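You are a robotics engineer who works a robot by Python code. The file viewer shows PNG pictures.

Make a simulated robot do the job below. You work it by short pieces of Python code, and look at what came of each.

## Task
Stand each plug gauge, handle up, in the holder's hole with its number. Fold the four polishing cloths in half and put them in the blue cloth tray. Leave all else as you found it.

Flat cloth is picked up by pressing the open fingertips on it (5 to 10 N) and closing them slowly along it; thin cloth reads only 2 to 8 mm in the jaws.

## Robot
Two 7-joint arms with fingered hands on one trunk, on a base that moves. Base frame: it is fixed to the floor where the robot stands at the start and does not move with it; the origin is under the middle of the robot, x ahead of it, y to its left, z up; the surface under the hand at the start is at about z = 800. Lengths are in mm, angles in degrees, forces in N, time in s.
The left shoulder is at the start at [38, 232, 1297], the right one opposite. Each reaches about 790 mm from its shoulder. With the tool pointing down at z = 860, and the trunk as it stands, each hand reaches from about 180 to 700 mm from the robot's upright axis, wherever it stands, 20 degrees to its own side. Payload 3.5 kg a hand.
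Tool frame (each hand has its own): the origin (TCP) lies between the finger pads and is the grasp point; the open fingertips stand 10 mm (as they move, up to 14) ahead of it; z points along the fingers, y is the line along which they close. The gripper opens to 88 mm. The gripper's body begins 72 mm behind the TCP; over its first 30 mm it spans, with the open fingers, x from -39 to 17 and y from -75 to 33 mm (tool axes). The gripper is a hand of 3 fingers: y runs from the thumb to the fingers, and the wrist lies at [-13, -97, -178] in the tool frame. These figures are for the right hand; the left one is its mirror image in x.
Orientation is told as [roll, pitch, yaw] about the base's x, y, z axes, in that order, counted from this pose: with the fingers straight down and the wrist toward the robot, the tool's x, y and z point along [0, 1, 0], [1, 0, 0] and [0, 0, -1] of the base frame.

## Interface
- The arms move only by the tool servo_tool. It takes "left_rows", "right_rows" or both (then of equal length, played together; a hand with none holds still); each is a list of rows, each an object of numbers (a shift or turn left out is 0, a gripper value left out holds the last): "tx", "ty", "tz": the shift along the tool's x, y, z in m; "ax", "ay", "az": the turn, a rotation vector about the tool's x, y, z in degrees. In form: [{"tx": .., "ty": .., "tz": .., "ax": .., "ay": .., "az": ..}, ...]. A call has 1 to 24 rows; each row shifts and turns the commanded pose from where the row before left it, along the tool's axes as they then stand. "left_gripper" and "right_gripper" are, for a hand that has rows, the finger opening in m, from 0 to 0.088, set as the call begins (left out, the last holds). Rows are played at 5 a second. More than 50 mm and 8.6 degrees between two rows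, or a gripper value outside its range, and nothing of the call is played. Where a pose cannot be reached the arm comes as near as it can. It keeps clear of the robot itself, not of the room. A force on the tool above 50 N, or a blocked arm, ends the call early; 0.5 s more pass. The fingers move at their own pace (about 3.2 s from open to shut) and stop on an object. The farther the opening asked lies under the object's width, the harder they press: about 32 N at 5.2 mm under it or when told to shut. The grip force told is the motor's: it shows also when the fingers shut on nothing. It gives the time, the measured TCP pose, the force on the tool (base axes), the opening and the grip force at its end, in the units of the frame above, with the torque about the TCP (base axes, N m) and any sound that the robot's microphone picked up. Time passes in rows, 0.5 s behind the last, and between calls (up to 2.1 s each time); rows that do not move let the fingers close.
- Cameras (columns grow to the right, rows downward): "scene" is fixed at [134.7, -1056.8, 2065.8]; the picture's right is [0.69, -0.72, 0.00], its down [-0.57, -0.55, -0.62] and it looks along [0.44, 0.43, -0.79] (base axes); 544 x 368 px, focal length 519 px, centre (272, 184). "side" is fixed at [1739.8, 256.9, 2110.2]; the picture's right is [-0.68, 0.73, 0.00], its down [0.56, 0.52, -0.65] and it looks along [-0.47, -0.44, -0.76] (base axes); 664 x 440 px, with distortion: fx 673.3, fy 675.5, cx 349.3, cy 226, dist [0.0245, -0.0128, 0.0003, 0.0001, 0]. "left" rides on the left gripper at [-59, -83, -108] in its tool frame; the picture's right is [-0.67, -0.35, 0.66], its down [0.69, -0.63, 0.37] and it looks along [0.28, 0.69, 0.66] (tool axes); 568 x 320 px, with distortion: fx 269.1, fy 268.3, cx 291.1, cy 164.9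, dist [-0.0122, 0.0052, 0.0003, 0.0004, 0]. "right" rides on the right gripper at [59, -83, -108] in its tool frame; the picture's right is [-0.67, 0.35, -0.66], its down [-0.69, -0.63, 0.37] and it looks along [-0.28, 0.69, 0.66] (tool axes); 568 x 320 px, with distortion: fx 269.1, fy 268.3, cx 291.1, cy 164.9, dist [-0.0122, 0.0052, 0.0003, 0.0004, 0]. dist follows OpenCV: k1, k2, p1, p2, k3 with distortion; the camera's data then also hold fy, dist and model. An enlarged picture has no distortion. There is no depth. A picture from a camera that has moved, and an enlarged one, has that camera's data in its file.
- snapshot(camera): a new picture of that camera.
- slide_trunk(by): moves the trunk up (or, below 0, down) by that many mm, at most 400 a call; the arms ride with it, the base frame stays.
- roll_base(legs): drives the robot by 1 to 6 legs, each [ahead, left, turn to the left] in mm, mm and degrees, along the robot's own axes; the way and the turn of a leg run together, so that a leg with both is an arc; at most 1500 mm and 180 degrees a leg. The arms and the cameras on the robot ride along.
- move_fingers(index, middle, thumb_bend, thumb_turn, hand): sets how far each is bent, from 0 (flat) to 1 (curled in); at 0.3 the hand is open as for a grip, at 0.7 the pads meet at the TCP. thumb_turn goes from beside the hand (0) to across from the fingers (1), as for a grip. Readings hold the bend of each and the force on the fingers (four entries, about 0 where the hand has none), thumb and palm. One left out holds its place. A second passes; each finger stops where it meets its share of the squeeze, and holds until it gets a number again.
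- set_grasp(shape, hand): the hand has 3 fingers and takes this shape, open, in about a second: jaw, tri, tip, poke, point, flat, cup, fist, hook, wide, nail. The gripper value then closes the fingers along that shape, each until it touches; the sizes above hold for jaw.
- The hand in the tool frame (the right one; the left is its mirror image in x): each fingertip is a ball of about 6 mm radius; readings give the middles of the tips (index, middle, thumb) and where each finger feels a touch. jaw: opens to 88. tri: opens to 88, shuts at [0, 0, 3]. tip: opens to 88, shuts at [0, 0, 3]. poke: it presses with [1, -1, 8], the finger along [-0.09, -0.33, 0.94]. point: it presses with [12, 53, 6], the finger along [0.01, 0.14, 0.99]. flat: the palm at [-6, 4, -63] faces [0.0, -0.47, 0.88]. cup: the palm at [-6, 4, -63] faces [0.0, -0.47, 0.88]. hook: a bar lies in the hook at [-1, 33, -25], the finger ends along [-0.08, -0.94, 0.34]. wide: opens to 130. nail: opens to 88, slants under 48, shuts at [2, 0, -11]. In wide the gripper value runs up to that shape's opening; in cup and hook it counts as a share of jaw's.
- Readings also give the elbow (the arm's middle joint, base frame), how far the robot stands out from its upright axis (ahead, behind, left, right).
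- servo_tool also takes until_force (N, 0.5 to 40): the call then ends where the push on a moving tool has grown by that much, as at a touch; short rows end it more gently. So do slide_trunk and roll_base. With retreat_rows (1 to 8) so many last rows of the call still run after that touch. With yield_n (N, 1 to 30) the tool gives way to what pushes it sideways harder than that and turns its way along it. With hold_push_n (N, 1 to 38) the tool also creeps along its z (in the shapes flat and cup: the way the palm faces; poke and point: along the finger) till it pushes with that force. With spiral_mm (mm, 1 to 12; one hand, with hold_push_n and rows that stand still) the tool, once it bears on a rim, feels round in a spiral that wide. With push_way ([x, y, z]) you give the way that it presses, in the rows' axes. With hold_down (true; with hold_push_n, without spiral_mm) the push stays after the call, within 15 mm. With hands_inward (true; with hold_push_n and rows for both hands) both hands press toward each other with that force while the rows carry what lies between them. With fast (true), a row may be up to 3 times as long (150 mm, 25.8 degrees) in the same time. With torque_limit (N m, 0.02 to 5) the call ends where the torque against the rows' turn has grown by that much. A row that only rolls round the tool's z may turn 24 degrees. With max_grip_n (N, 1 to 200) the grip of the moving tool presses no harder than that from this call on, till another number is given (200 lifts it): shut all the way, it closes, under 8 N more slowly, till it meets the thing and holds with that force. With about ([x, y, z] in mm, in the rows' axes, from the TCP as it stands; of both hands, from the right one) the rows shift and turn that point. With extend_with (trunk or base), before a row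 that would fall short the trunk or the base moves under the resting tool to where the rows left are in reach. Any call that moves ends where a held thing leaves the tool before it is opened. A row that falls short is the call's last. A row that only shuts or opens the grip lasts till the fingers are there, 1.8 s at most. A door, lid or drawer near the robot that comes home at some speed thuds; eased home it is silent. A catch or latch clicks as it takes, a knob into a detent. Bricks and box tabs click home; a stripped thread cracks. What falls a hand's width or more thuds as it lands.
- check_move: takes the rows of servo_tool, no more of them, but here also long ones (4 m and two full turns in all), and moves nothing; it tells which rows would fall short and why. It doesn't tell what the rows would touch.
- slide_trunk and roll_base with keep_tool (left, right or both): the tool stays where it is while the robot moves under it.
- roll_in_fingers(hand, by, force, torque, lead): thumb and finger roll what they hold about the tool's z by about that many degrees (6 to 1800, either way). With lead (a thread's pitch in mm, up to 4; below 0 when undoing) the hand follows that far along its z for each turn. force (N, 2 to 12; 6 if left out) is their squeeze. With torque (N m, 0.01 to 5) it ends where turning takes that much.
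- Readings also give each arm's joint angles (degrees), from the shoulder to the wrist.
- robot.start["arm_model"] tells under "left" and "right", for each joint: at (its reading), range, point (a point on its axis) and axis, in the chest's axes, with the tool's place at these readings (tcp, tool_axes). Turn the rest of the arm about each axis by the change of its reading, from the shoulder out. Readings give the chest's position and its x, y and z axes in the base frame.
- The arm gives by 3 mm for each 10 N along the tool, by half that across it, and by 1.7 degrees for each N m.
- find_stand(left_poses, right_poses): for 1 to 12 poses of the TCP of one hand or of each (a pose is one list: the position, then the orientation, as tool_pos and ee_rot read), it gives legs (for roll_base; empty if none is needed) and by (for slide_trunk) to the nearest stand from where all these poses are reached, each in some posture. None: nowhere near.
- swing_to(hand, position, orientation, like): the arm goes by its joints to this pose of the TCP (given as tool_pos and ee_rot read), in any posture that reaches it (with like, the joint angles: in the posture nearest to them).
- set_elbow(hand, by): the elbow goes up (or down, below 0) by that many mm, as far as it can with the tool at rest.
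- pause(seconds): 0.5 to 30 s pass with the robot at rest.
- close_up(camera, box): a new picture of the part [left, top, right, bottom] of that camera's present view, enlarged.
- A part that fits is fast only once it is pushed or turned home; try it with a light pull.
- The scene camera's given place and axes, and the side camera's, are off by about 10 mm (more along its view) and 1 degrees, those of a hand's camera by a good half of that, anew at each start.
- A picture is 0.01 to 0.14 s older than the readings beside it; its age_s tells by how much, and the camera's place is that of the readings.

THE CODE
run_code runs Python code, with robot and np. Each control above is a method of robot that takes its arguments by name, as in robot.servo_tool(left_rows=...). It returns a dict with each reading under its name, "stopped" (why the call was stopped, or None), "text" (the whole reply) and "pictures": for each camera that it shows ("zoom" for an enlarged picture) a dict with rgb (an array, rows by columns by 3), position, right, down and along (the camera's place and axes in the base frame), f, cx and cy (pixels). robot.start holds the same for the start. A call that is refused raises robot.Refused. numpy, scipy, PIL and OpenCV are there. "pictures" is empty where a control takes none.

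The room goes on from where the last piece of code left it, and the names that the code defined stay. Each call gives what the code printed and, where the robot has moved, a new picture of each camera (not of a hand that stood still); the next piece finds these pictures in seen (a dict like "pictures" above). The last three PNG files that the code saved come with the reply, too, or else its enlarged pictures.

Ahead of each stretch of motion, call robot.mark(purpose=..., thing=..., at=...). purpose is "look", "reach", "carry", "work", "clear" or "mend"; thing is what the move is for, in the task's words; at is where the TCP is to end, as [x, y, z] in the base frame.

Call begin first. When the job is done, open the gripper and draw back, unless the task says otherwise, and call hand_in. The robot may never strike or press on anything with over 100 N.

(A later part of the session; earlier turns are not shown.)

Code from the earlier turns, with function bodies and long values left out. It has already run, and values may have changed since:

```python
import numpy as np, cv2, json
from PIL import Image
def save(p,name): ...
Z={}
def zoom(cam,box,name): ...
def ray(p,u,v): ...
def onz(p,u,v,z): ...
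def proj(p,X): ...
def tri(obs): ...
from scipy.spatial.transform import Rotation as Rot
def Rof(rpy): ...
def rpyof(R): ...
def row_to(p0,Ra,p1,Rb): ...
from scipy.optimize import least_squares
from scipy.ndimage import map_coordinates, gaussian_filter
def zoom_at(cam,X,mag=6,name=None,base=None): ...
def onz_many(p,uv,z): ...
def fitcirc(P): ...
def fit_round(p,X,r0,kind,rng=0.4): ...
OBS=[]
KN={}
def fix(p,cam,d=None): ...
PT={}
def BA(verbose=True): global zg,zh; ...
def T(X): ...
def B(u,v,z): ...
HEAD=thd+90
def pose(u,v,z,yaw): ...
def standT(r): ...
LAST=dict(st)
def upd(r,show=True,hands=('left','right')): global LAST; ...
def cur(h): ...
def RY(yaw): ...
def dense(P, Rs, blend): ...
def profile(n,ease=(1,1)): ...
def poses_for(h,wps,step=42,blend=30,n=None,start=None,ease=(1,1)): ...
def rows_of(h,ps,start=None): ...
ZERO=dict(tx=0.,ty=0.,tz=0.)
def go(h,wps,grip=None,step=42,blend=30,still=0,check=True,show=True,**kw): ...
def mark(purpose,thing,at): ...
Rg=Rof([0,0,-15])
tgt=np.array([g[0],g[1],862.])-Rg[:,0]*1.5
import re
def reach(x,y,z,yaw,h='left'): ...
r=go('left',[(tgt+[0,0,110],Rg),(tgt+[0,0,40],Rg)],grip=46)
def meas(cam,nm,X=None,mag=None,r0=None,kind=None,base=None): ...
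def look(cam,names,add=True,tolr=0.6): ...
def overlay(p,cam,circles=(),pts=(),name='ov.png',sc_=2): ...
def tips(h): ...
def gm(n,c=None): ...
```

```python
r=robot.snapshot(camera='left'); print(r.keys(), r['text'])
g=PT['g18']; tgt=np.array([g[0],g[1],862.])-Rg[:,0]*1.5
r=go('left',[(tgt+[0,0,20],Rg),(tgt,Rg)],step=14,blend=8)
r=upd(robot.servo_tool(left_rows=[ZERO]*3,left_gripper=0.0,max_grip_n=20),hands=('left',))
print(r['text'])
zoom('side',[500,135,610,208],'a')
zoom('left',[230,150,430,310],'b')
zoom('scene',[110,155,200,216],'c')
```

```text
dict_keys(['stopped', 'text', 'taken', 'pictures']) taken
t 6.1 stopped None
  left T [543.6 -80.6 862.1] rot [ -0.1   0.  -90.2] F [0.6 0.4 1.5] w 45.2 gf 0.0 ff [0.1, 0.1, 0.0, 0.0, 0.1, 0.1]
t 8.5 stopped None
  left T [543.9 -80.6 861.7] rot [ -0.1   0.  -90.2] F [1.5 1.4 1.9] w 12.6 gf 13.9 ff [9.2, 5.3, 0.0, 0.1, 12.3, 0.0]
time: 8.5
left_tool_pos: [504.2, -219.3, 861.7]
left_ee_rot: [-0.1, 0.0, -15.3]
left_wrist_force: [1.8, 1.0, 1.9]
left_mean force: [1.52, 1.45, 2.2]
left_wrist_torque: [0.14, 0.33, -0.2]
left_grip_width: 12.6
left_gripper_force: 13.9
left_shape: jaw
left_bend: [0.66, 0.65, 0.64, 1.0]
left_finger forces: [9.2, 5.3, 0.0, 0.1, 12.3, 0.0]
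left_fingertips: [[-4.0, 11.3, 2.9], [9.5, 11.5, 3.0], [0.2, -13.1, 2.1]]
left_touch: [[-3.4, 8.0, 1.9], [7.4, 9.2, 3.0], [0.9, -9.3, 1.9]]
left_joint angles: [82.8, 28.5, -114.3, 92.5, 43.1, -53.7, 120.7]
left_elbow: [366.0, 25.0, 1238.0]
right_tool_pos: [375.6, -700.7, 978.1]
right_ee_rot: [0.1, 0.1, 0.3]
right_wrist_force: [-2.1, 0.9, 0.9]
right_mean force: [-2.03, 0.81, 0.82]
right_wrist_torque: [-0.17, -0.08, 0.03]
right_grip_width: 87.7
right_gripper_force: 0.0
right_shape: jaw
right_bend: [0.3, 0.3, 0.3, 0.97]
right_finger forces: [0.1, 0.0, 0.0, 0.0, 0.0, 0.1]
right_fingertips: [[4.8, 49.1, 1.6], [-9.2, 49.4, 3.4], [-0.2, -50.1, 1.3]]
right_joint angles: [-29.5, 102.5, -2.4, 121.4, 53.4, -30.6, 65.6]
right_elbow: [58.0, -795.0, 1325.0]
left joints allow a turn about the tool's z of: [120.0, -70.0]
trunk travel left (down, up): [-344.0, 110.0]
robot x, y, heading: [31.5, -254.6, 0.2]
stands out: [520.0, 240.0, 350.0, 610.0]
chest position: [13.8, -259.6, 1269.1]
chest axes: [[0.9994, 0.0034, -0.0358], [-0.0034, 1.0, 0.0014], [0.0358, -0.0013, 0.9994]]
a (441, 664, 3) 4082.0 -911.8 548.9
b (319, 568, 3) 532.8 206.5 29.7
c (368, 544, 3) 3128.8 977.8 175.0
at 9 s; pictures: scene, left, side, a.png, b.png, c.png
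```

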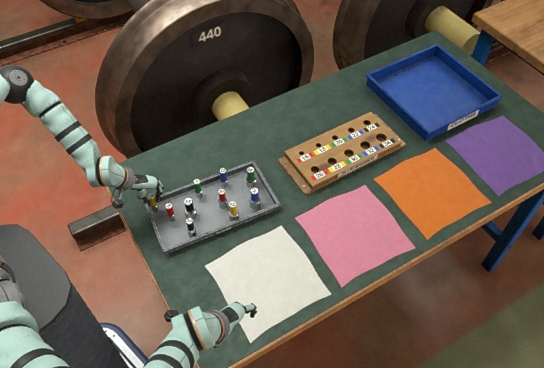

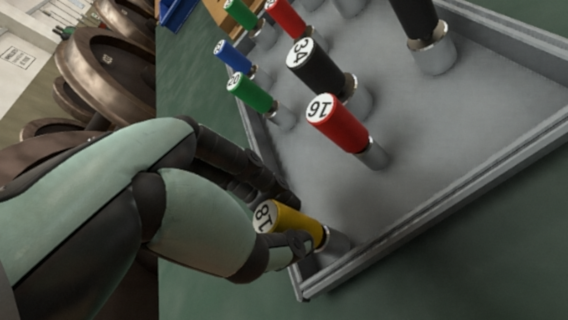

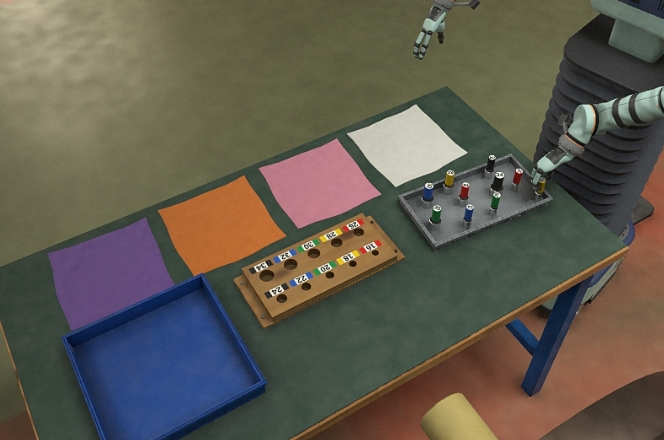

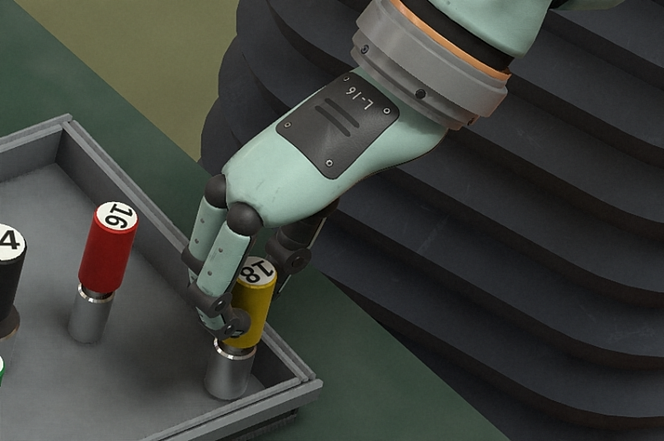

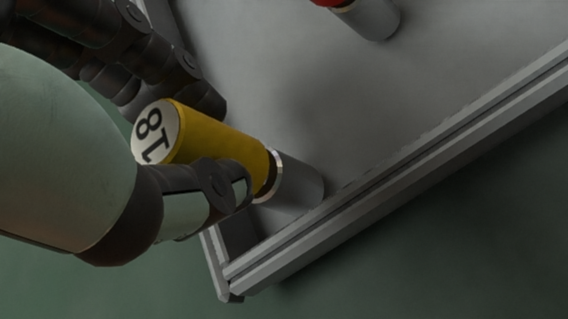

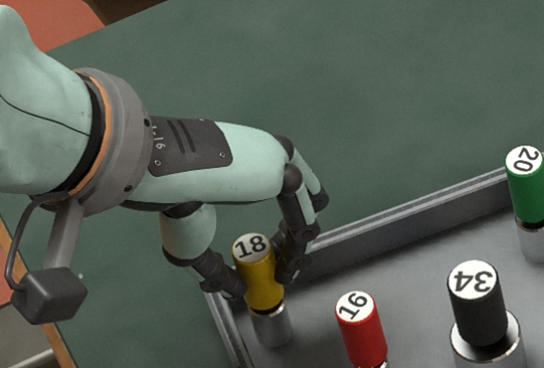

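```python
h18=PT['h18']
mark('carry','plug gauge 18',[h18[0],h18[1],862])
p,R=cur('left')
r=go('left',[(p+[0,0,125],R)],step=35)
p,R=cur('left')
def three(X,h='left'):
    out={}
    for cam,mag in [(h,3),('side',6),('scene',6)]:
        b=fix(robot.snapshot(camera=cam)['pictures'][cam],cam); out[cam]=zoom_at(cam,X,mag=mag,base=b)
    return out
P3=three(p+[0,0,-20])
for cam,k in zip(P3,'abc'): overlay(P3[cam],cam,[],[],k+'.png')
```

```text
t 10.2 stopped None
  left T [544.3 -80.7 987. ] rot [ -0.1   0.  -90.3] F [ 0.6  1.  -1.9] w 11.6 gf 20.3 ff [11.0, 7.3, 0.0, 0.0, 16.1, 0.1]
at 10 s; pictures: scene, left, side, a.png, b.png, c.png
```

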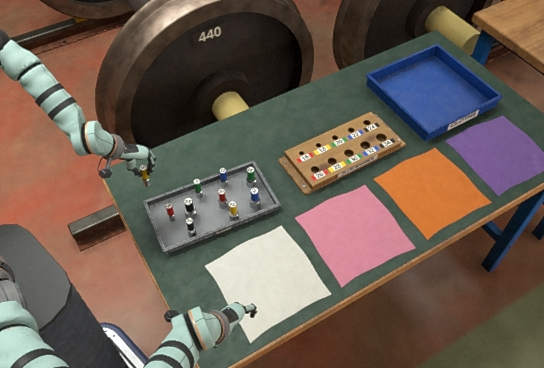

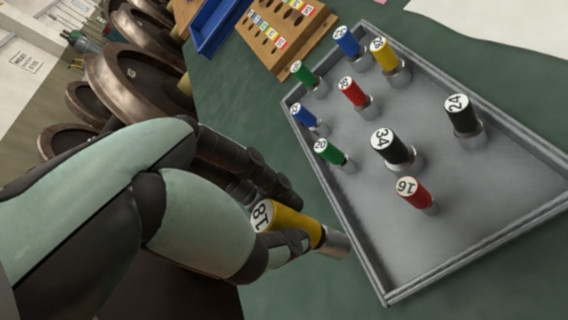

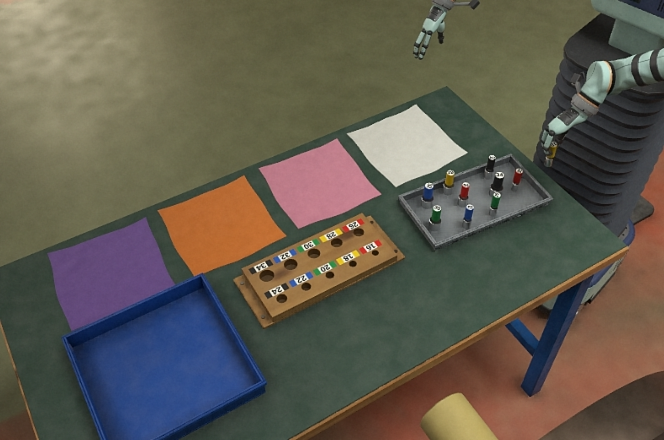

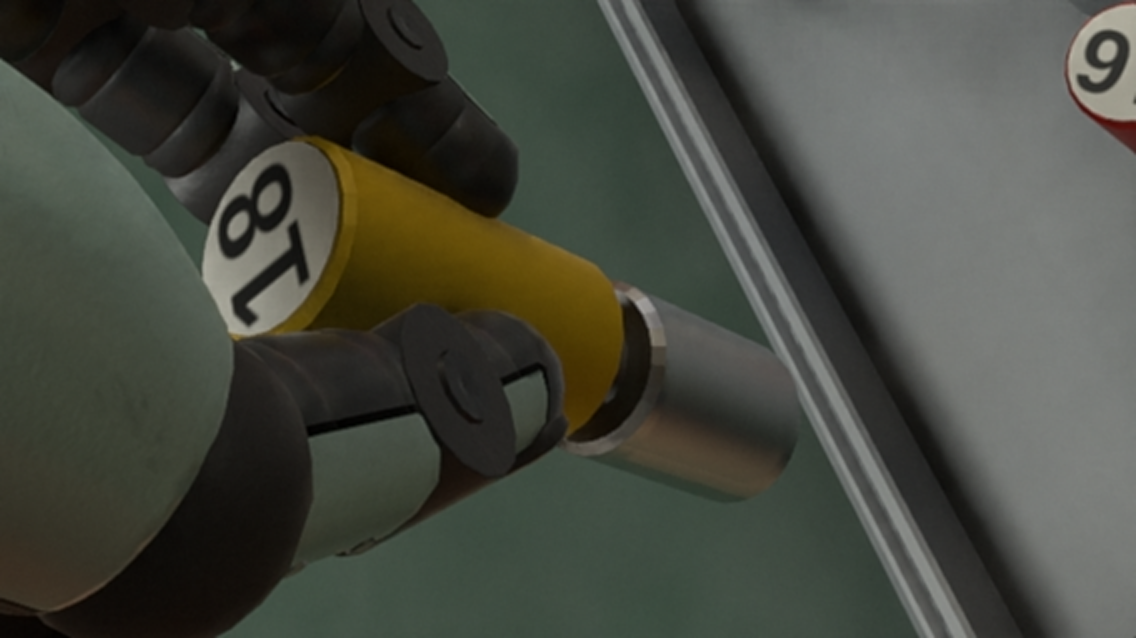

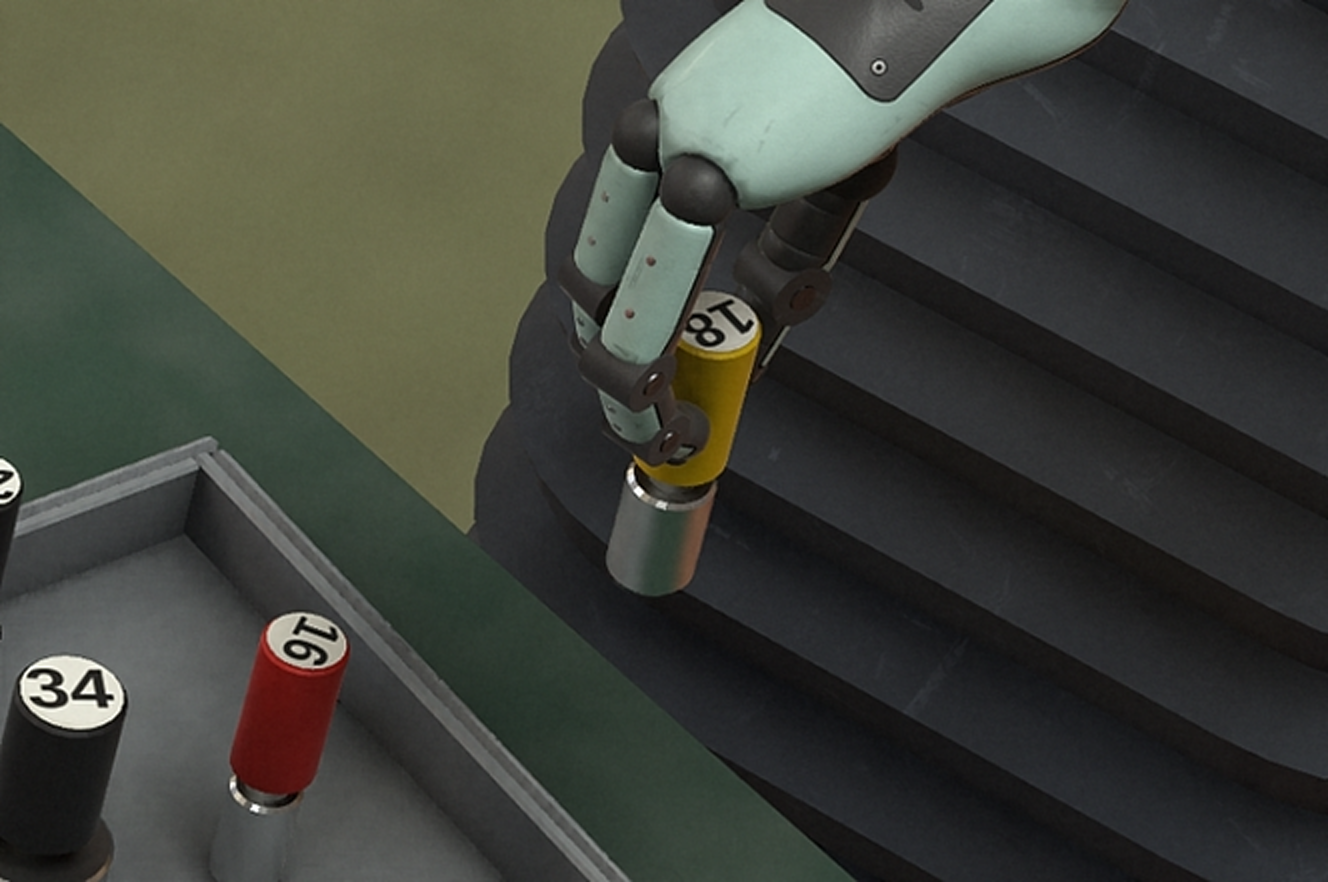

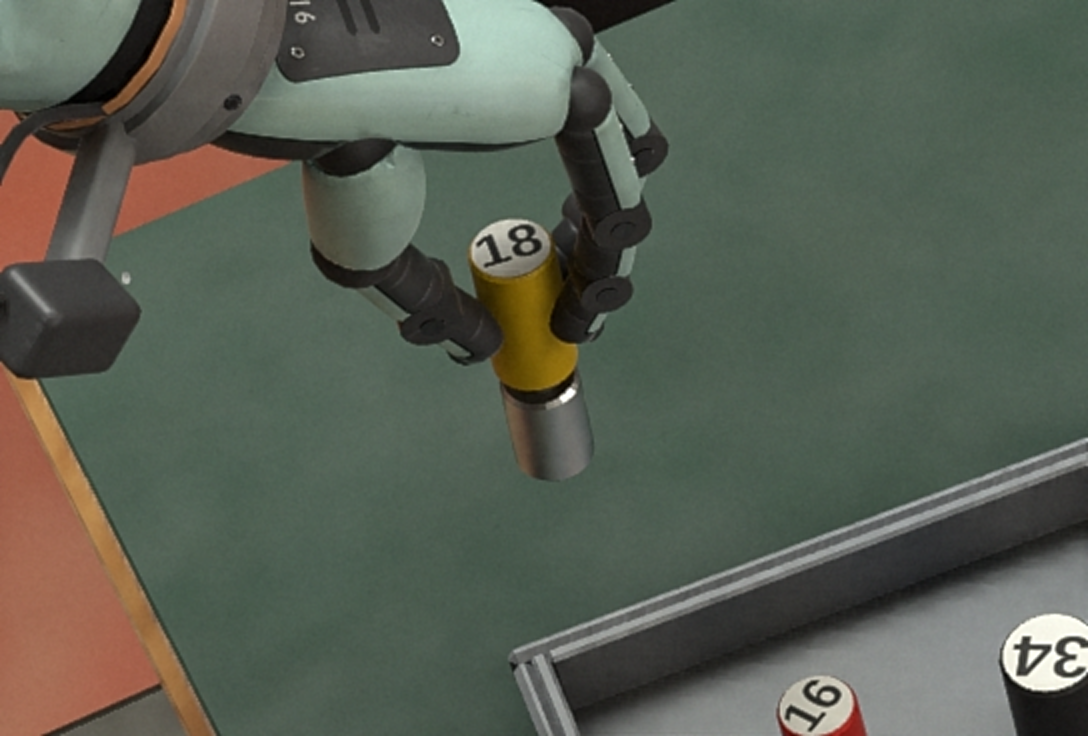

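```python
o=look('left',['g%d'%n for n in range(16,36,2) if n!=18]+['h%d'%n for n in (26,28,16,18)])
s=BA()
GL=72.0
def gdims(n): 
    rc=max(8.75,n*0.329); return rc, rc+1.0
def gaxis(x):  # x: position of the point 20 mm under the cap (base), tilt about base x,y in deg
    a=Rot.from_rotvec([x[3],x[4],0],degrees=True).apply([0,0,-1.]); return x[:3]-20*a,a
def gedges(x,n,q):
    top,a=gaxis(x); rc,rh=gdims(n); o=q['position']; E=[]
    w=(o-top)-((o-top)@a)*a; d=np.linalg.norm(w); w/=d; l=np.cross(a,w)
    for r,ss,tag in [(rh,np.linspace(3,35,14),'handle'),(n/2,np.linspace(49,70,14),'plug')]:
        for sg in (1,-1):
            nn=w*r/d+sg*l*np.sqrt(1-(r/d)**2)
            for s_ in ss: E.append((top+a*s_+r*nn,a,tag))
    for t in np.linspace(0,2*np.pi,28,endpoint=False): E.append((top+rc*(np.cos(t)*w+np.sin(t)*l),-np.sin(t)*w+np.cos(t)*l,'cap'))
    for t in np.linspace(-1.2,1.2,14): E.append((top+a*(GL-0.9)+n/2*(np.cos(t)*w+np.sin(t)*l),-np.sin(t)*w+np.cos(t)*l,'bot'))
    return np.array([e[0] for e in E]),np.array([e[1] for e in E]),[e[2] for e in E]
def fit_gauge(pics,n,x0,wins=(2.5,2,1.2,0.8,0.6,0.5),soff=0.6,show=True,sig0=(3,3,3,6,6)):
    cams=list(pics); Q={c:fix(pics[c],c) for c in cams}; IM={c:gaussian_filter(pics[c]['rgb'].astype(float),(0.8,0.8,0)) for c in cams}
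    x=np.concatenate([x0,np.zeros(2*len(cams))])
    for win in wins:
        M=[]
        for i,c in enumerate(cams):
            q=Q[c]; P,Tn,tags=gedges(x,n,q); k=q['f']/((x[:3]-q['position'])@q['along'])
            uv=proj(q,P)+x[5+2*i:7+2*i]*k; t=proj(q,P+Tn*.1)-proj(q,P); t/=np.linalg.norm(t,axis=1)[:,None]; nr=np.stack([-t[:,1],t[:,0]],1)
            ds=np.linspace(-win,win,41)*k; tg=[];wt=[]
            for j in range(len(P)):
                pr=0
                for sh in (-1.5,0,1.5):
                    z=uv[j]+np.outer(ds,nr[j])+sh*t[j]-0.5
                    pr=pr+np.stack([map_coordinates(IM[c][...,ch],[z[:,1],z[:,0]],order=3,prefilter=False,mode='nearest') for ch in range(3)],1)/3
                if tags[j]=='cap': gr=np.abs(np.gradient(pr.min(1),ds))
                else:
                    gg=np.gradient(pr,ds,axis=0); gr=np.linalg.norm(gg,axis=1)+1.5*np.linalg.norm(gg-gg.mean(1,keepdims=True),axis=1)
                b=np.argmax(gr); tg.append(uv[j]+ds[b]*nr[j]); wt.append(min(gr[b]/6,1.)*(0<b<40))
            M.append((np.array(tg),nr,np.array(wt),k))
        def res(x,det=False):
            r=[]
            for i,c in enumerate(cams):
                tg,nr,wt,k=M[i]; P,_,_=gedges(x,n,Q[c]); e=((proj(Q[c],P)+x[5+2*i:7+2*i]*k-tg)*nr).sum(1)/k
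                r.append(e if det else e*wt/0.3)
            if det: return r
            return np.concatenate(r+[x[5:]/soff*1.0,(x[:5]-x0)/np.array(sig0)])
        nprior=len(x)
        def rob(x):
            r=res(x); e=r[:-nprior]; sc_=max(win/2.0,0.5); return np.concatenate([np.sign(e)*sc_*np.sqrt(np.log1p((e/sc_)**2)),r[-nprior:]])
        x=least_squares(rob,x,x_scale=1.0,diff_step=None,max_nfev=15).x
    e=res(x,True); inl={c:int(((np.abs(e[i])<0.2)&(M[i][2]>0.3)).sum()) for i,c in enumerate(cams)}
    if show:
        ims=[]
        for i,c in enumerate(cams):
            im=cv2.resize(pics[c]['rgb'],None,fx=2,fy=2,interpolation=cv2.INTER_CUBIC); P,_,_=gedges(x,n,Q[c]); uv=(proj(Q[c],P)+x[5+2*i:7+2*i]*M[i][3])*2
            for j,z in enumerate(uv): cv2.circle(im,(int(z[0]),int(z[1])),2,(0,255,0) if abs(e[i][j])<0.2 and M[i][2][j]>.3 else (255,0,255),-1)
            c0=uv.mean(0).astype(int); hw=330 if c in('left','right') else 200
            pad=np.pad(im,((400,400),(400,400),(0,0))); ims.append(pad[c0[1]+400-250:c0[1]+400+250,c0[0]+400-hw:c0[0]+400+hw])
        Image.fromarray(np.concatenate(ims,1)).save('fit.png')
    return x,inl
def inhand(x,h='left'):
    p,R=cur(h); top,a=gaxis(x); return R.T@(x[:3]-p),R.T@a,R.T@(top+a*GL-p)
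p,R=cur('left')
x,inl=fit_gauge(P3,18,np.array([*(p+R@[1.5,-1,3.5]),0,0]))
print(x,inl); m,a,bt=inhand(x); print(m,np.degrees(a[:2]),bt)
```

```text
left g16 dT [-0.1 -0. ] d 17.05 e 0.01 ok
left g20 dT [-0.1 -0.1] d 17.13 e 0.02 ok
left g22 dT [-0.3 -0.2] d 17.18 e 0.04 ok
left g24 dT [-0.1 -0. ] d 17.05 e 0.0 ok
left g26 dT [-0.1 -0.1] d 17.09 e 0.01 ok
left g28 dT [-0.3  0. ] d 18.14 e 0.04 ok
left g30 dT [-0.3 -0.1] d 19.47 e 0.04 ok
left g32 dT [-0.4 -0. ] d 20.78 e 0.05 ok
left g34 dT [-0.1 -0.1] d 21.96 e 0.0 ok
left h26 dT [-0.4 -0.2] d 26.73 e 0.08 ok
left h28 dT [-0.5 -0.3] d 28.68 e 0.08 ok
left h16 dT [-0.3 -0.2] d 16.83 e 0.08 ok
left h18 dT [-0.3 -0.3] d 18.77 e 0.09 ok
cost 8.48528349217697 zg 878.871070700039 zh 833.2950790980975
scene [2.0, 7.23, -11.8, -0.81, -0.42, -0.02]
side [5.32, -8.06, 1.69, 0.32, 0.01, -0.23]
left [1.06, -2.01, -0.38, 0.51, 0.69, -0.32]
right [-4.82, -0.46, 4.94, 0.1, -0.6, 0.22]
[ 506.1 -215.4  983.9    0.6    3.8    0.1   -0.3   -0.2   -0.7   -0.2   -0.2] {'left': 67, 'side': 66, 'scene': 54}
[4.4 0.4 3.1] [-0.3 -3.8] [ 4.1 -3.1 55. ]
at 10 s; pictures: fit.png
```

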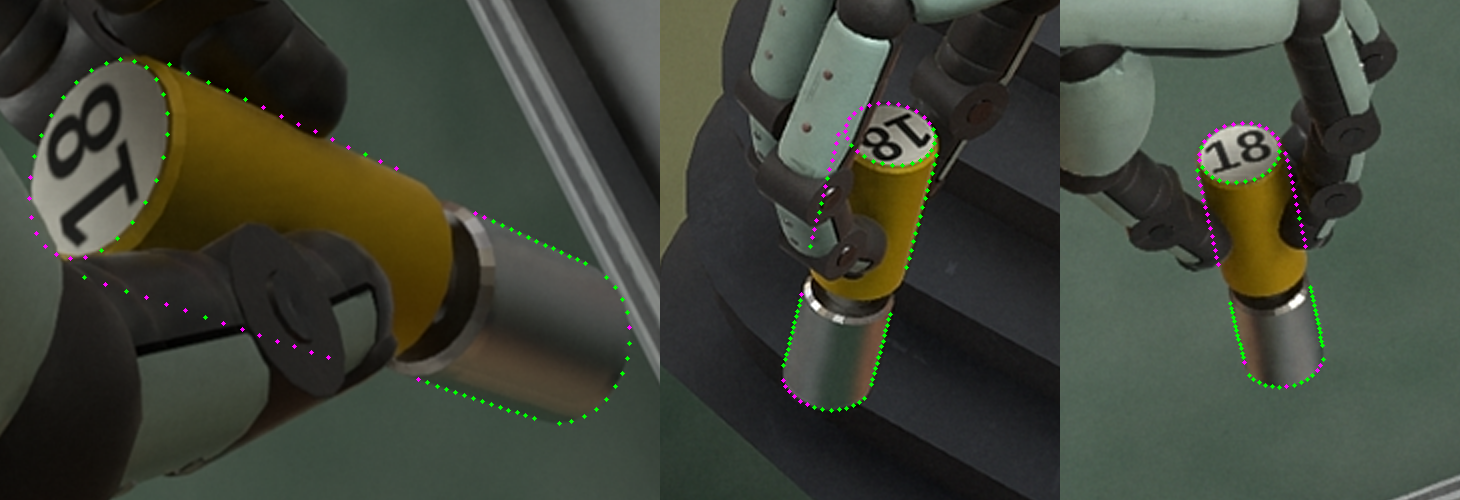

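```python
def gdims(n):
    rh=max(9.5,n*0.36); return 0.9*rh, rh
x,inl=fit_gauge(P3,18,x[:5],wins=(1.2,.8,.6,.5),show=False); m,a,bt=inhand(x); print(inl,m,np.degrees(a[:2]),bt)
p,R=cur('left'); KN['k18']=p+R@[2.8,-0.3,m[2]]
for i,c in enumerate(P3):
    q=fix(P3[c],c); k=q['f']/((x[:3]-q['position'])@q['along']); OBS.append((c,P3[c],'k18',proj(q,x[:3])[0]+x[5+2*i:7+2*i]*k,0.6*k))
s=BA()
x,inl=fit_gauge(P3,18,x[:5],wins=(2,1.2,.8,.6,.5),show=False); m,a,bt=inhand(x); print(inl,m,np.degrees(a[:2]),bt)
IH=(m,a,bt)
def body(du,dv,head):  # table-axes shift in the robot's own axes
    w=B(du,dv,0); c,s_=np.cos(np.radians(head)),np.sin(np.radians(head)); return [float(w[0]*c+w[1]*s_),float(-w[0]*s_+w[1]*c)]
def rob():
    x_,y_,h_=LAST['robot x, y, heading']; t=T([x_,y_,0]); return t[0],t[1],h_
u0,v0,h0=rob(); turn=HEAD-h0; Rr=360; L=Rr*np.radians(turn)
u2=u0+Rr*(1-np.cos(np.radians(turn))); v2=-690-Rr*np.sin(np.radians(turn))
legs=[body(0,-690-v0,h0)+[0.],body(0,-L,h0)+[float(turn)],body(1140-u2,-990-v2,HEAD)+[0.]]
print(legs,u2,v2)
mark('carry','plug gauge 18',[h18[0],h18[1],862])
r=upd(robot.roll_base(legs=legs)); print(rob(),r['chest position'])
```

```text
{'left': 75, 'side': 65, 'scene': 70} [4.1 0.3 3.1] [-0.3 -3.7] [ 3.8 -3.1 55. ]
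cost 9.5136443231101 zg 878.5067778854093 zh 832.9254517971558
scene [1.3, 8.04, -11.86, -0.83, -0.39, 0.02]
side [3.96, -9.47, 3.51, 0.3, 0.05, -0.19]
left [2.02, -2.21, -0.63, 0.54, 0.71, -0.27]
right [-5.0, 0.44, 4.9, 0.06, -0.57, 0.25]
{'left': 75, 'side': 65, 'scene': 71} [ 3.1 -0.   3.4] [-0.3 -3.7] [ 2.9 -3.4 55.3]
[[-119.18018981357716, -436.37344478965633, 0.0], [-123.69869587495015, -452.91777198353407, 74.72419927124787], [47.28076117518373, -778.2111563237117, 0.0]] 361.78884367628825 -1037.2807611751837
t 20.3 stopped None
  left T [1119.5 -514.1  987.1] rot [ -0.2   0.  -15. ] F [ 1.4  0.3 -1.4] w 11.2 gf 20.1 ff [11.1, 8.8, 0.0, 0.0, 16.1, 0.1]
  right T [1601.9 -640.3  978.5] rot [0.  0.1 0.7] F [ 0.1 -1.   1. ] w 87.7 gf 0.1 ff [0.0, 0.1, 0.1, 0.0, 0.0, 0.0]
(np.float64(1162.920514538243), np.float64(-987.3088305419477), 75.5) [861.1, -1272.2, 1270.0]
at 20 s; pictures: scene, right, left, side
```

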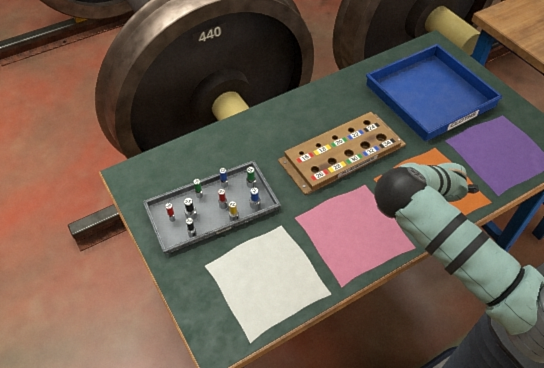

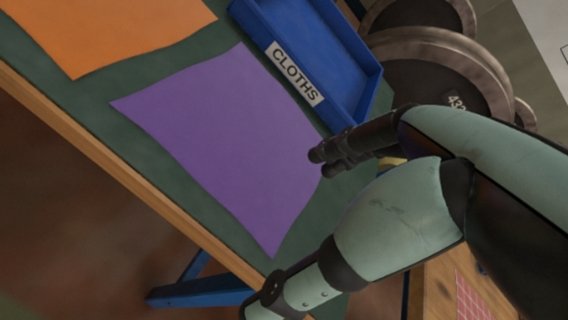

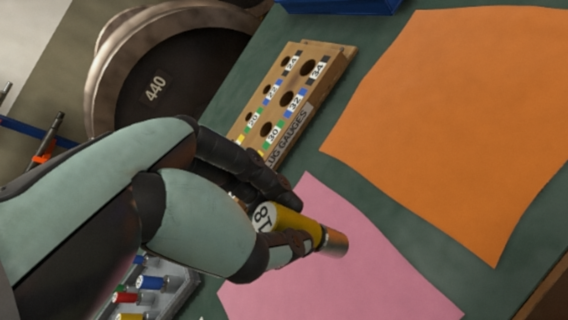

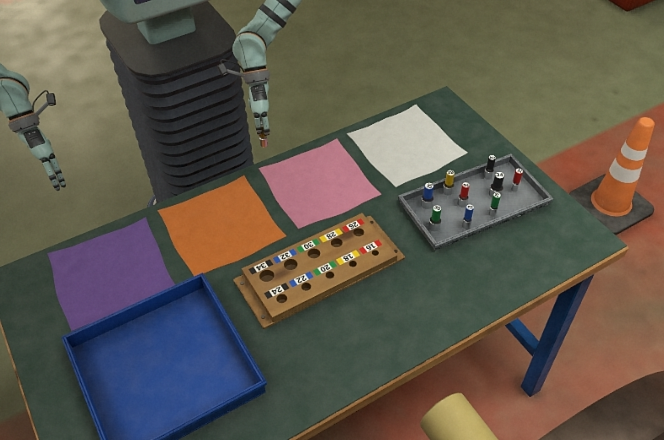

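```python
o=look('left',['h%d'%n for n in (20,22,24,30,32,34)]+['g%d'%n for n in (26,28,32,24)],add=False)
r=upd(robot.slide_trunk(by=-260,keep_tool='both')); print(r['text'])
```

```text
left h20 dT [ 2. -0.] d 20.99 e 0.05 ok
left h22 dT [2.3 0.4] d 22.94 e 0.05 ok
left h24 dT [2.6 0.4] d 24.95 e 0.07 ok
left h30 dT [ 2.1 -0.4] d 30.97 e 0.04 ok
left h32 dT [ 2.3 -0.4] d 32.97 e 0.08 ok
left h34 dT [ 2.4 -0.1] d 34.92 e 0.08 ok
left g26 dT [ 0.7 -0.3] d 17.45 e 0.11 ok
left g32 dT [ 1.  -0.5] d 20.99 e 0.07 ok
t 24.6 stopped None
  left T [1121.1 -514.5  988.6] rot [  0.   -0.1 -15. ] F [-1.2 -0.  -1. ] w 11.9 gf 19.7 ff [12.6, 7.9, 0.1, 0.0, 15.6, 0.0]
  right T [1603.4 -641.1  979.6] rot [0.1 0.  0.6] F [ 0.1 -0.3  0.7] w 87.7 gf 0.1 ff [0.1, 0.0, 0.0, 0.0, 0.1, 0.0]
time: 24.6
left_tool_pos: [948.7, -788.4, 988.6]
left_ee_rot: [0.0, -0.1, 59.9]
left_wrist_force: [-1.2, 0.3, -1.0]
left_wrist_torque: [-0.12, 0.02, -0.18]
left_grip_width: 11.9
left_gripper_force: 19.7
left_shape: jaw
left_bend: [0.68, 0.66, 0.63, 1.0]
left_finger forces: [12.6, 7.9, 0.1, 0.0, 15.6, 0.0]
left_fingertips: [[-6.2, 8.8, 2.8], [9.3, 11.1, 1.9], [-0.9, -11.9, 1.7]]
left_touch: [[-3.9, 7.5, 3.3], [6.6, 8.6, 1.3], [0.0, -9.2, 1.9]]
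left_joint angles: [155.5, 62.4, -100.2, 123.4, 115.3, -76.2, 100.6]
left_elbow: [604.0, -860.0, 1218.0]
right_tool_pos: [1381.5, -1036.1, 979.6]
right_ee_rot: [0.1, 0.0, 75.5]
right_wrist_force: [0.0, -0.3, 0.7]
right_wrist_torque: [-0.23, 0.05, -0.05]
right_grip_width: 87.7
right_gripper_force: 0.1
right_shape: jaw
right_bend: [0.3, 0.3, 0.3, 0.97]
right_finger forces: [0.1, 0.0, 0.0, 0.0, 0.1, 0.0]
right_fingertips: [[4.8, 49.1, 1.6], [-9.2, 49.4, 3.4], [-0.2, -50.1, 1.3]]
right_joint angles: [-59.4, 72.5, 105.6, 128.3, 132.8, -87.7, 42.3]
right_elbow: [1354.0, -1402.0, 1052.0]
trunk travel left (down, up): [-85.0, 370.0]
robot x, y, heading: [866.1, -1255.8, 75.5]
stands out: [520.0, 260.0, 420.0, 580.0]
chest position: [886.1, -1180.1, 993.0]
chest axes: [[0.2349, 0.907, -0.3494], [-0.9679, 0.2512, 0.0013], [0.0889, 0.338, 0.937]]
at 25 s; pictures: scene, side, 224_zoom.png, 225_zoom.png, 226_zoom.png
```

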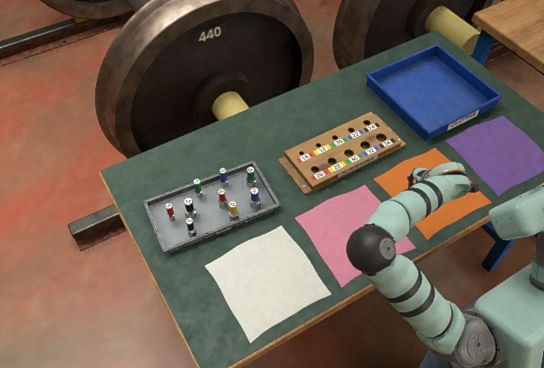

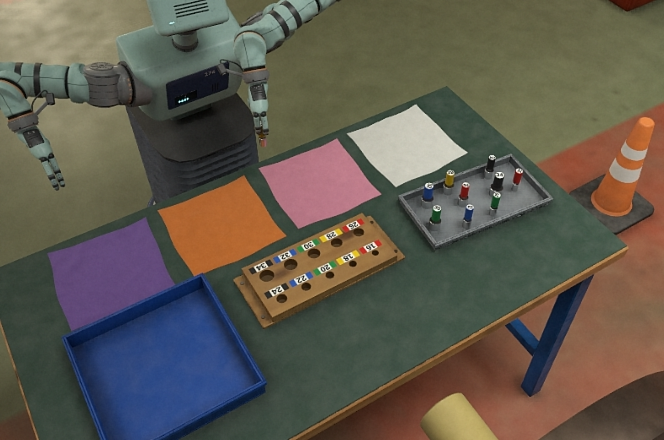

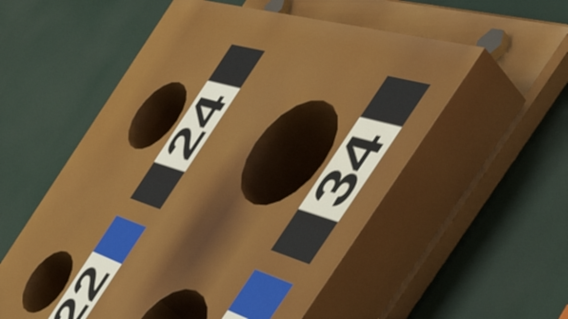

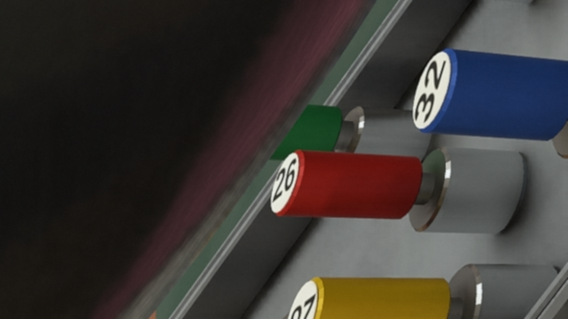

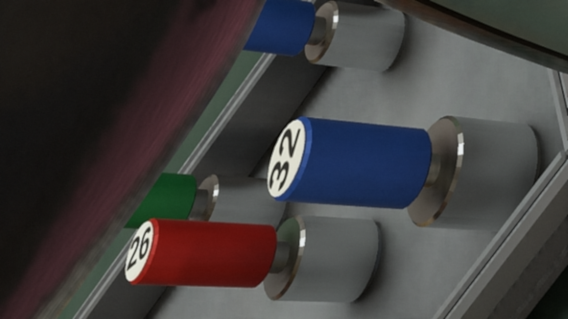

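```python
p=zoom('side',[100,20,290,210],'rb'); q=fix(p,'side')
im=cv2.resize(p['rgb'],None,fx=2,fy=2,interpolation=cv2.INTER_CUBIC)
u0,v0,h0=rob()
for z in (700,750,800,850,900):
    for d in (100,150,200,250):
        uv=proj(q,B(u0,v0+d,z))[0]*2; cv2.circle(im,(int(uv[0]),int(uv[1])),3,(255,0,0),-1); cv2.putText(im,'%d,%d'%(d,z),(int(uv[0])+4,int(uv[1])),0,0.35,(255,255,0),1)
Image.fromarray(im).save('a.png')
```

```text
rb (441, 664, 3) 1570.0 690.6 477.6
at 25 s; pictures: rb.png, a.png
```

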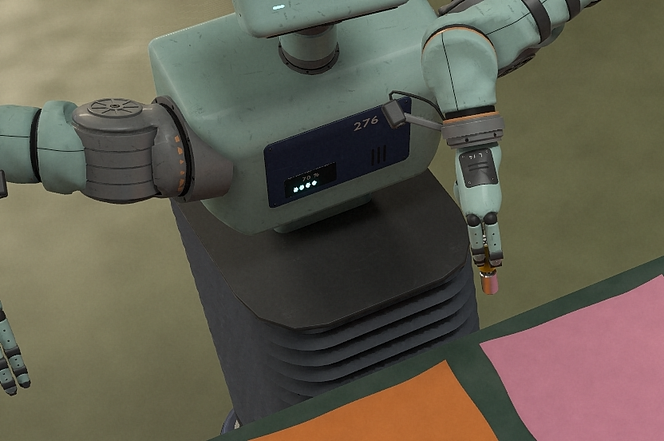

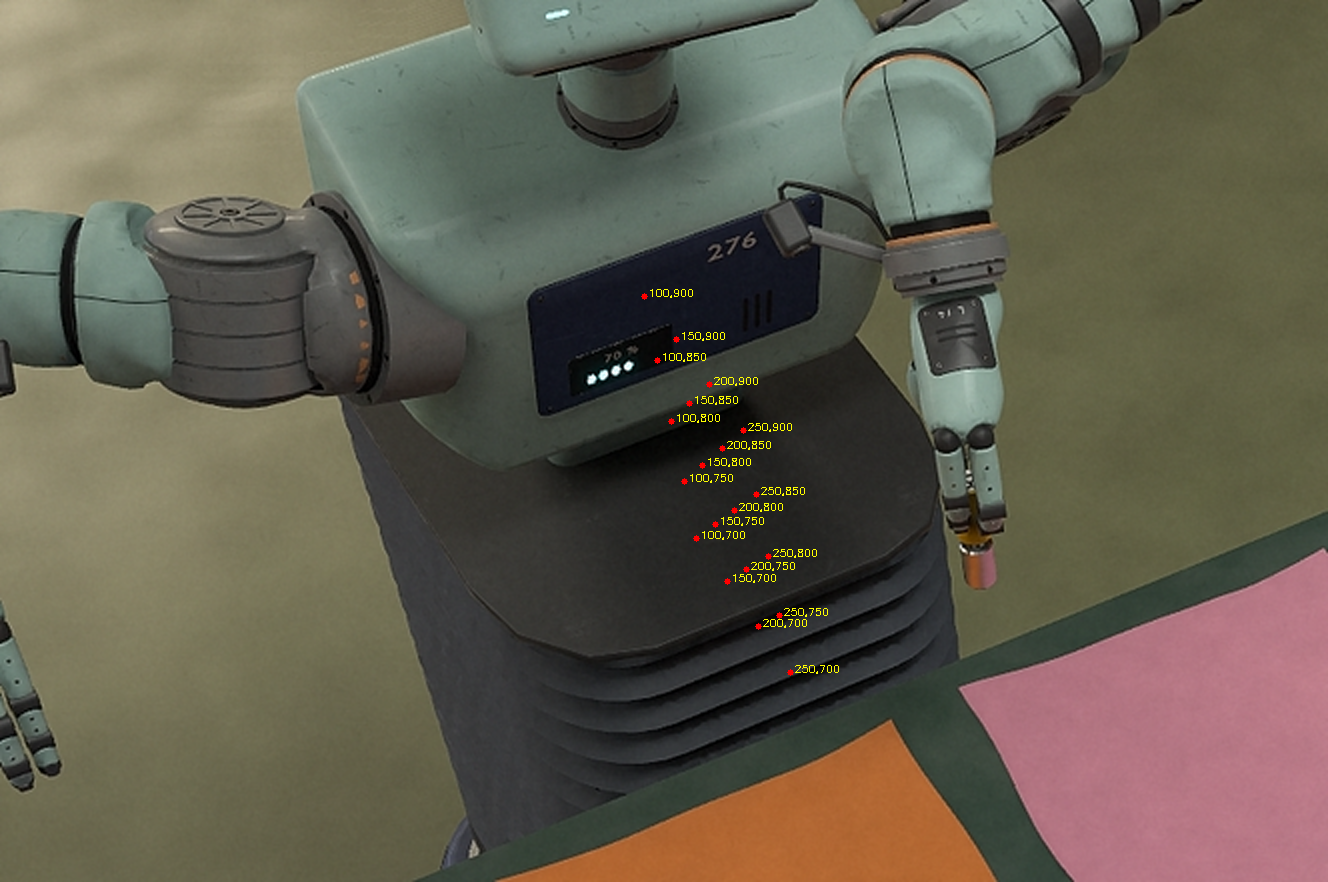

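```python
def rel(X,us,vs):  # where X would lie, were the robot to stand at us,vs
    u0,v0,h0=rob(); return np.array(X)+B(u0-us,v0-vs,0)
def yaw_for(X,us,vs,f=1.0):
    t=T(X); return f*np.degrees(np.arctan2(-(t[0]-(us-232)),t[1]-(vs+140)))
def ok(h,poses):
    t=robot.check_move(**{h+'_rows':rows_of(h,poses)})['text'].split('\n')[0]
    if t.startswith('every'): return 'ok'
    m=re.search(r'row 1?\d: ([^;]*); short by (\S+) mm',t); return m.group(1)[-9:]+':'+m.group(2) if m else t
for us,vs in [(1160,-805),(1160,-790)]:
    print(us,vs)
    for n in range(16,36,2):
        out=[]
        for nm in ('g%d'%n,'h%d'%n):
            X=PT[nm].copy(); yw=yaw_for(X,us,vs); out.append('%s yaw %.0f'%(nm,yw))
            for z in (862,950): X[2]=z; out.append(ok('left',[(rel(X,us,vs),RY(yw))]))
        print(out)
```

```text
1160 -805
['g16 yaw 34', 'ok', 'ok', 'h16 yaw -9', 'ok', 'ok']
['g18 yaw 33', 'stretched:19.0', 'stretched:35.0', 'h18 yaw -16', 'ok', 'ok']
['g20 yaw 24', 'ok', 'ok', 'h20 yaw -22', 'ok', 'ok']
['g22 yaw 17', 'ok', 'ok', 'h22 yaw -28', 'ok', 'ok']
['g24 yaw 36', 'ok', 'ok', 'h24 yaw -33', 'ok', 'ok']
['g26 yaw 23', 'ok', 'ok', 'h26 yaw -11', 'ok', 'ok']
['g28 yaw 24', 'ok', 'ok', 'h28 yaw -18', 'ok', 'ok']
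['g30 yaw 11', 'ok', 'ok', 'h30 yaw -25', 'ok', 'ok']
['g32 yaw 16', 'ok', 'ok', 'h32 yaw -32', 'ok', 'ok']
['g34 yaw 31', 'ok', 'ok', 'h34 yaw -37', 'ok', 'ok']
1160 -790
['g16 yaw 35', 'ok', 'ok', 'h16 yaw -10', 'ok', 'ok']
['g18 yaw 34', 'stretched:4.0', 'stretched:20.0', 'h18 yaw -16', 'ok', 'ok']
['g20 yaw 25', 'ok', 'ok', 'h20 yaw -23', 'ok', 'ok']
['g22 yaw 17', 'ok', 'ok', 'h22 yaw -28', 'ok', 'ok']
['g24 yaw 37', 'ok', 'ok', 'h24 yaw -34', 'ok', 'ok']
['g26 yaw 23', 'ok', 'ok', 'h26 yaw -11', 'ok', 'ok']
['g28 yaw 25', 'ok', 'ok', 'h28 yaw -19', 'ok', 'ok']
['g30 yaw 11', 'ok', 'ok', 'h30 yaw -26', 'ok', 'ok']
['g32 yaw 16', 'ok', 'ok', 'h32 yaw -32', 'ok', 'ok']
['g34 yaw 31', 'ok', 'ok', 'h34 yaw -38', 'ok', 'ok']
at 25 s; pictures: scene, side
```

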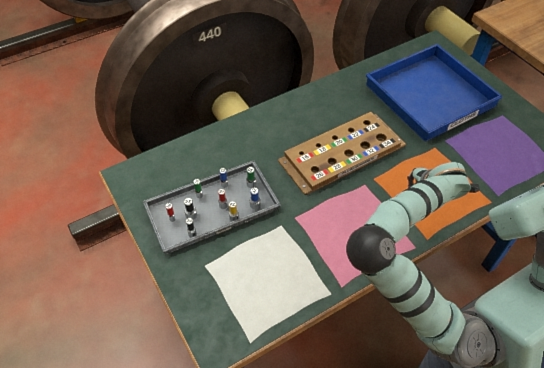

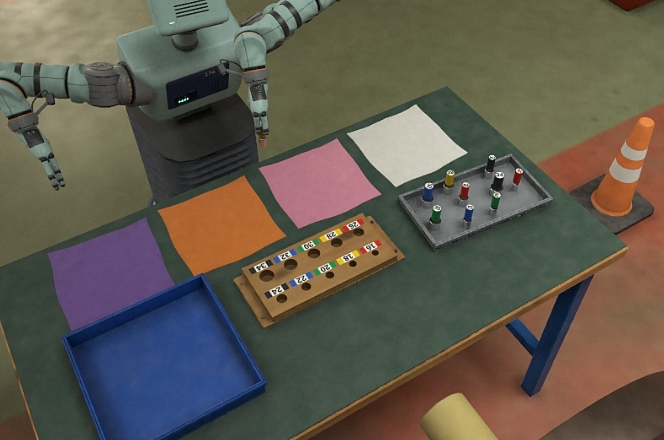

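```python
mark('carry','plug gauge 18',[h18[0],h18[1],862])
u0,v0,h0=rob()
r=upd(robot.roll_base(legs=[body(0,-806-v0,h0)+[0.]])); print(rob())
def upright(yaw,a):
    Rc=Rot.align_vectors([[0,0,1.]],[a])[0].as_matrix(); return RY(yaw)@Rc
def over(n,yaw,ih,h,hole=None):
    m,a,bt=ih; R=upright(yaw,a); X=PT['h%d'%n] if hole is None else hole
    return X+[0,0,h]-R@bt,R
if r['stopped'] is None:
    q,Q=over(18,-16,IH,8)
    r=go('left',[(q+[0,0,50],Q),(q,Q)],blend=45)
    print(r['left_joint angles'],r['chest position'])
    o=look('left',['h%d'%n for n in range(16,36,2) if n!=18],add=True)
    p,R=cur('left'); P3=three(p+[0,0,-20])
    def x_from(ih):
        p,R=cur('left'); a=R@ih[1]; return np.array([*(p+R@ih[0]),np.degrees(a[1]),-np.degrees(a[0])])
    x,inl=fit_gauge(P3,18,x_from(IH)); m,a,bt=inhand(x); print(x,inl,m,np.degrees(a[:2]),bt)
```

```text
t 26.6 stopped None
  left T [1121.8 -329.5  986.2] rot [ -0.1   0.2 -15.1] F [ 0.9 -0.8 -0.9] w 11.9 gf 20.0 ff [12.6, 8.0, 0.0, 0.0, 15.5, 0.1]
  right T [1604.  -456.9  977.8] rot [0.1 0.2 0.6] F [-0.6 -2.   1.2] w 87.7 gf 0.1 ff [0.0, 0.0, 0.0, 0.0, 0.0, 0.1]
(np.float64(1161.1961561976452), np.float64(-804.0500337863399), 75.5)
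t 28.6 stopped None
  left T [1083.3 -135.2  897.6] rot [  0.2  -3.8 -16.1] F [-0.9  0.3 -0.7] w 11.2 gf 20.2 ff [8.7, 8.5, 0.0, 0.1, 16.0, 0.0]
[126.9, 55.9, -97.2, 92.5, 94.4, -60.9, 73.3] [933.7, -1003.6, 993.9]
left h20 dT [ 2.1 -1.3] d 21.13 e 0.04 ok
left h22 dT [ 2.2 -1.2] d 23.1 e 0.05 ok
left h24 dT [ 2.3 -1.2] d 25.07 e 0.05 ok
left h30 dT [ 2.1 -1.4] d 31.12 e 0.07 ok
[1007.7 -411.3  894.3    2.4   -0.9    0.     0.1    0.2   -0.     0.2   -0. ] {'left': 79, 'side': 21, 'scene': 16} [ 3.3 -1.1  3.2] [ 0.3 -1.2] [ 3.5 -2.2 55.2]
at 29 s; pictures: scene, right, left, side, fit.png
```

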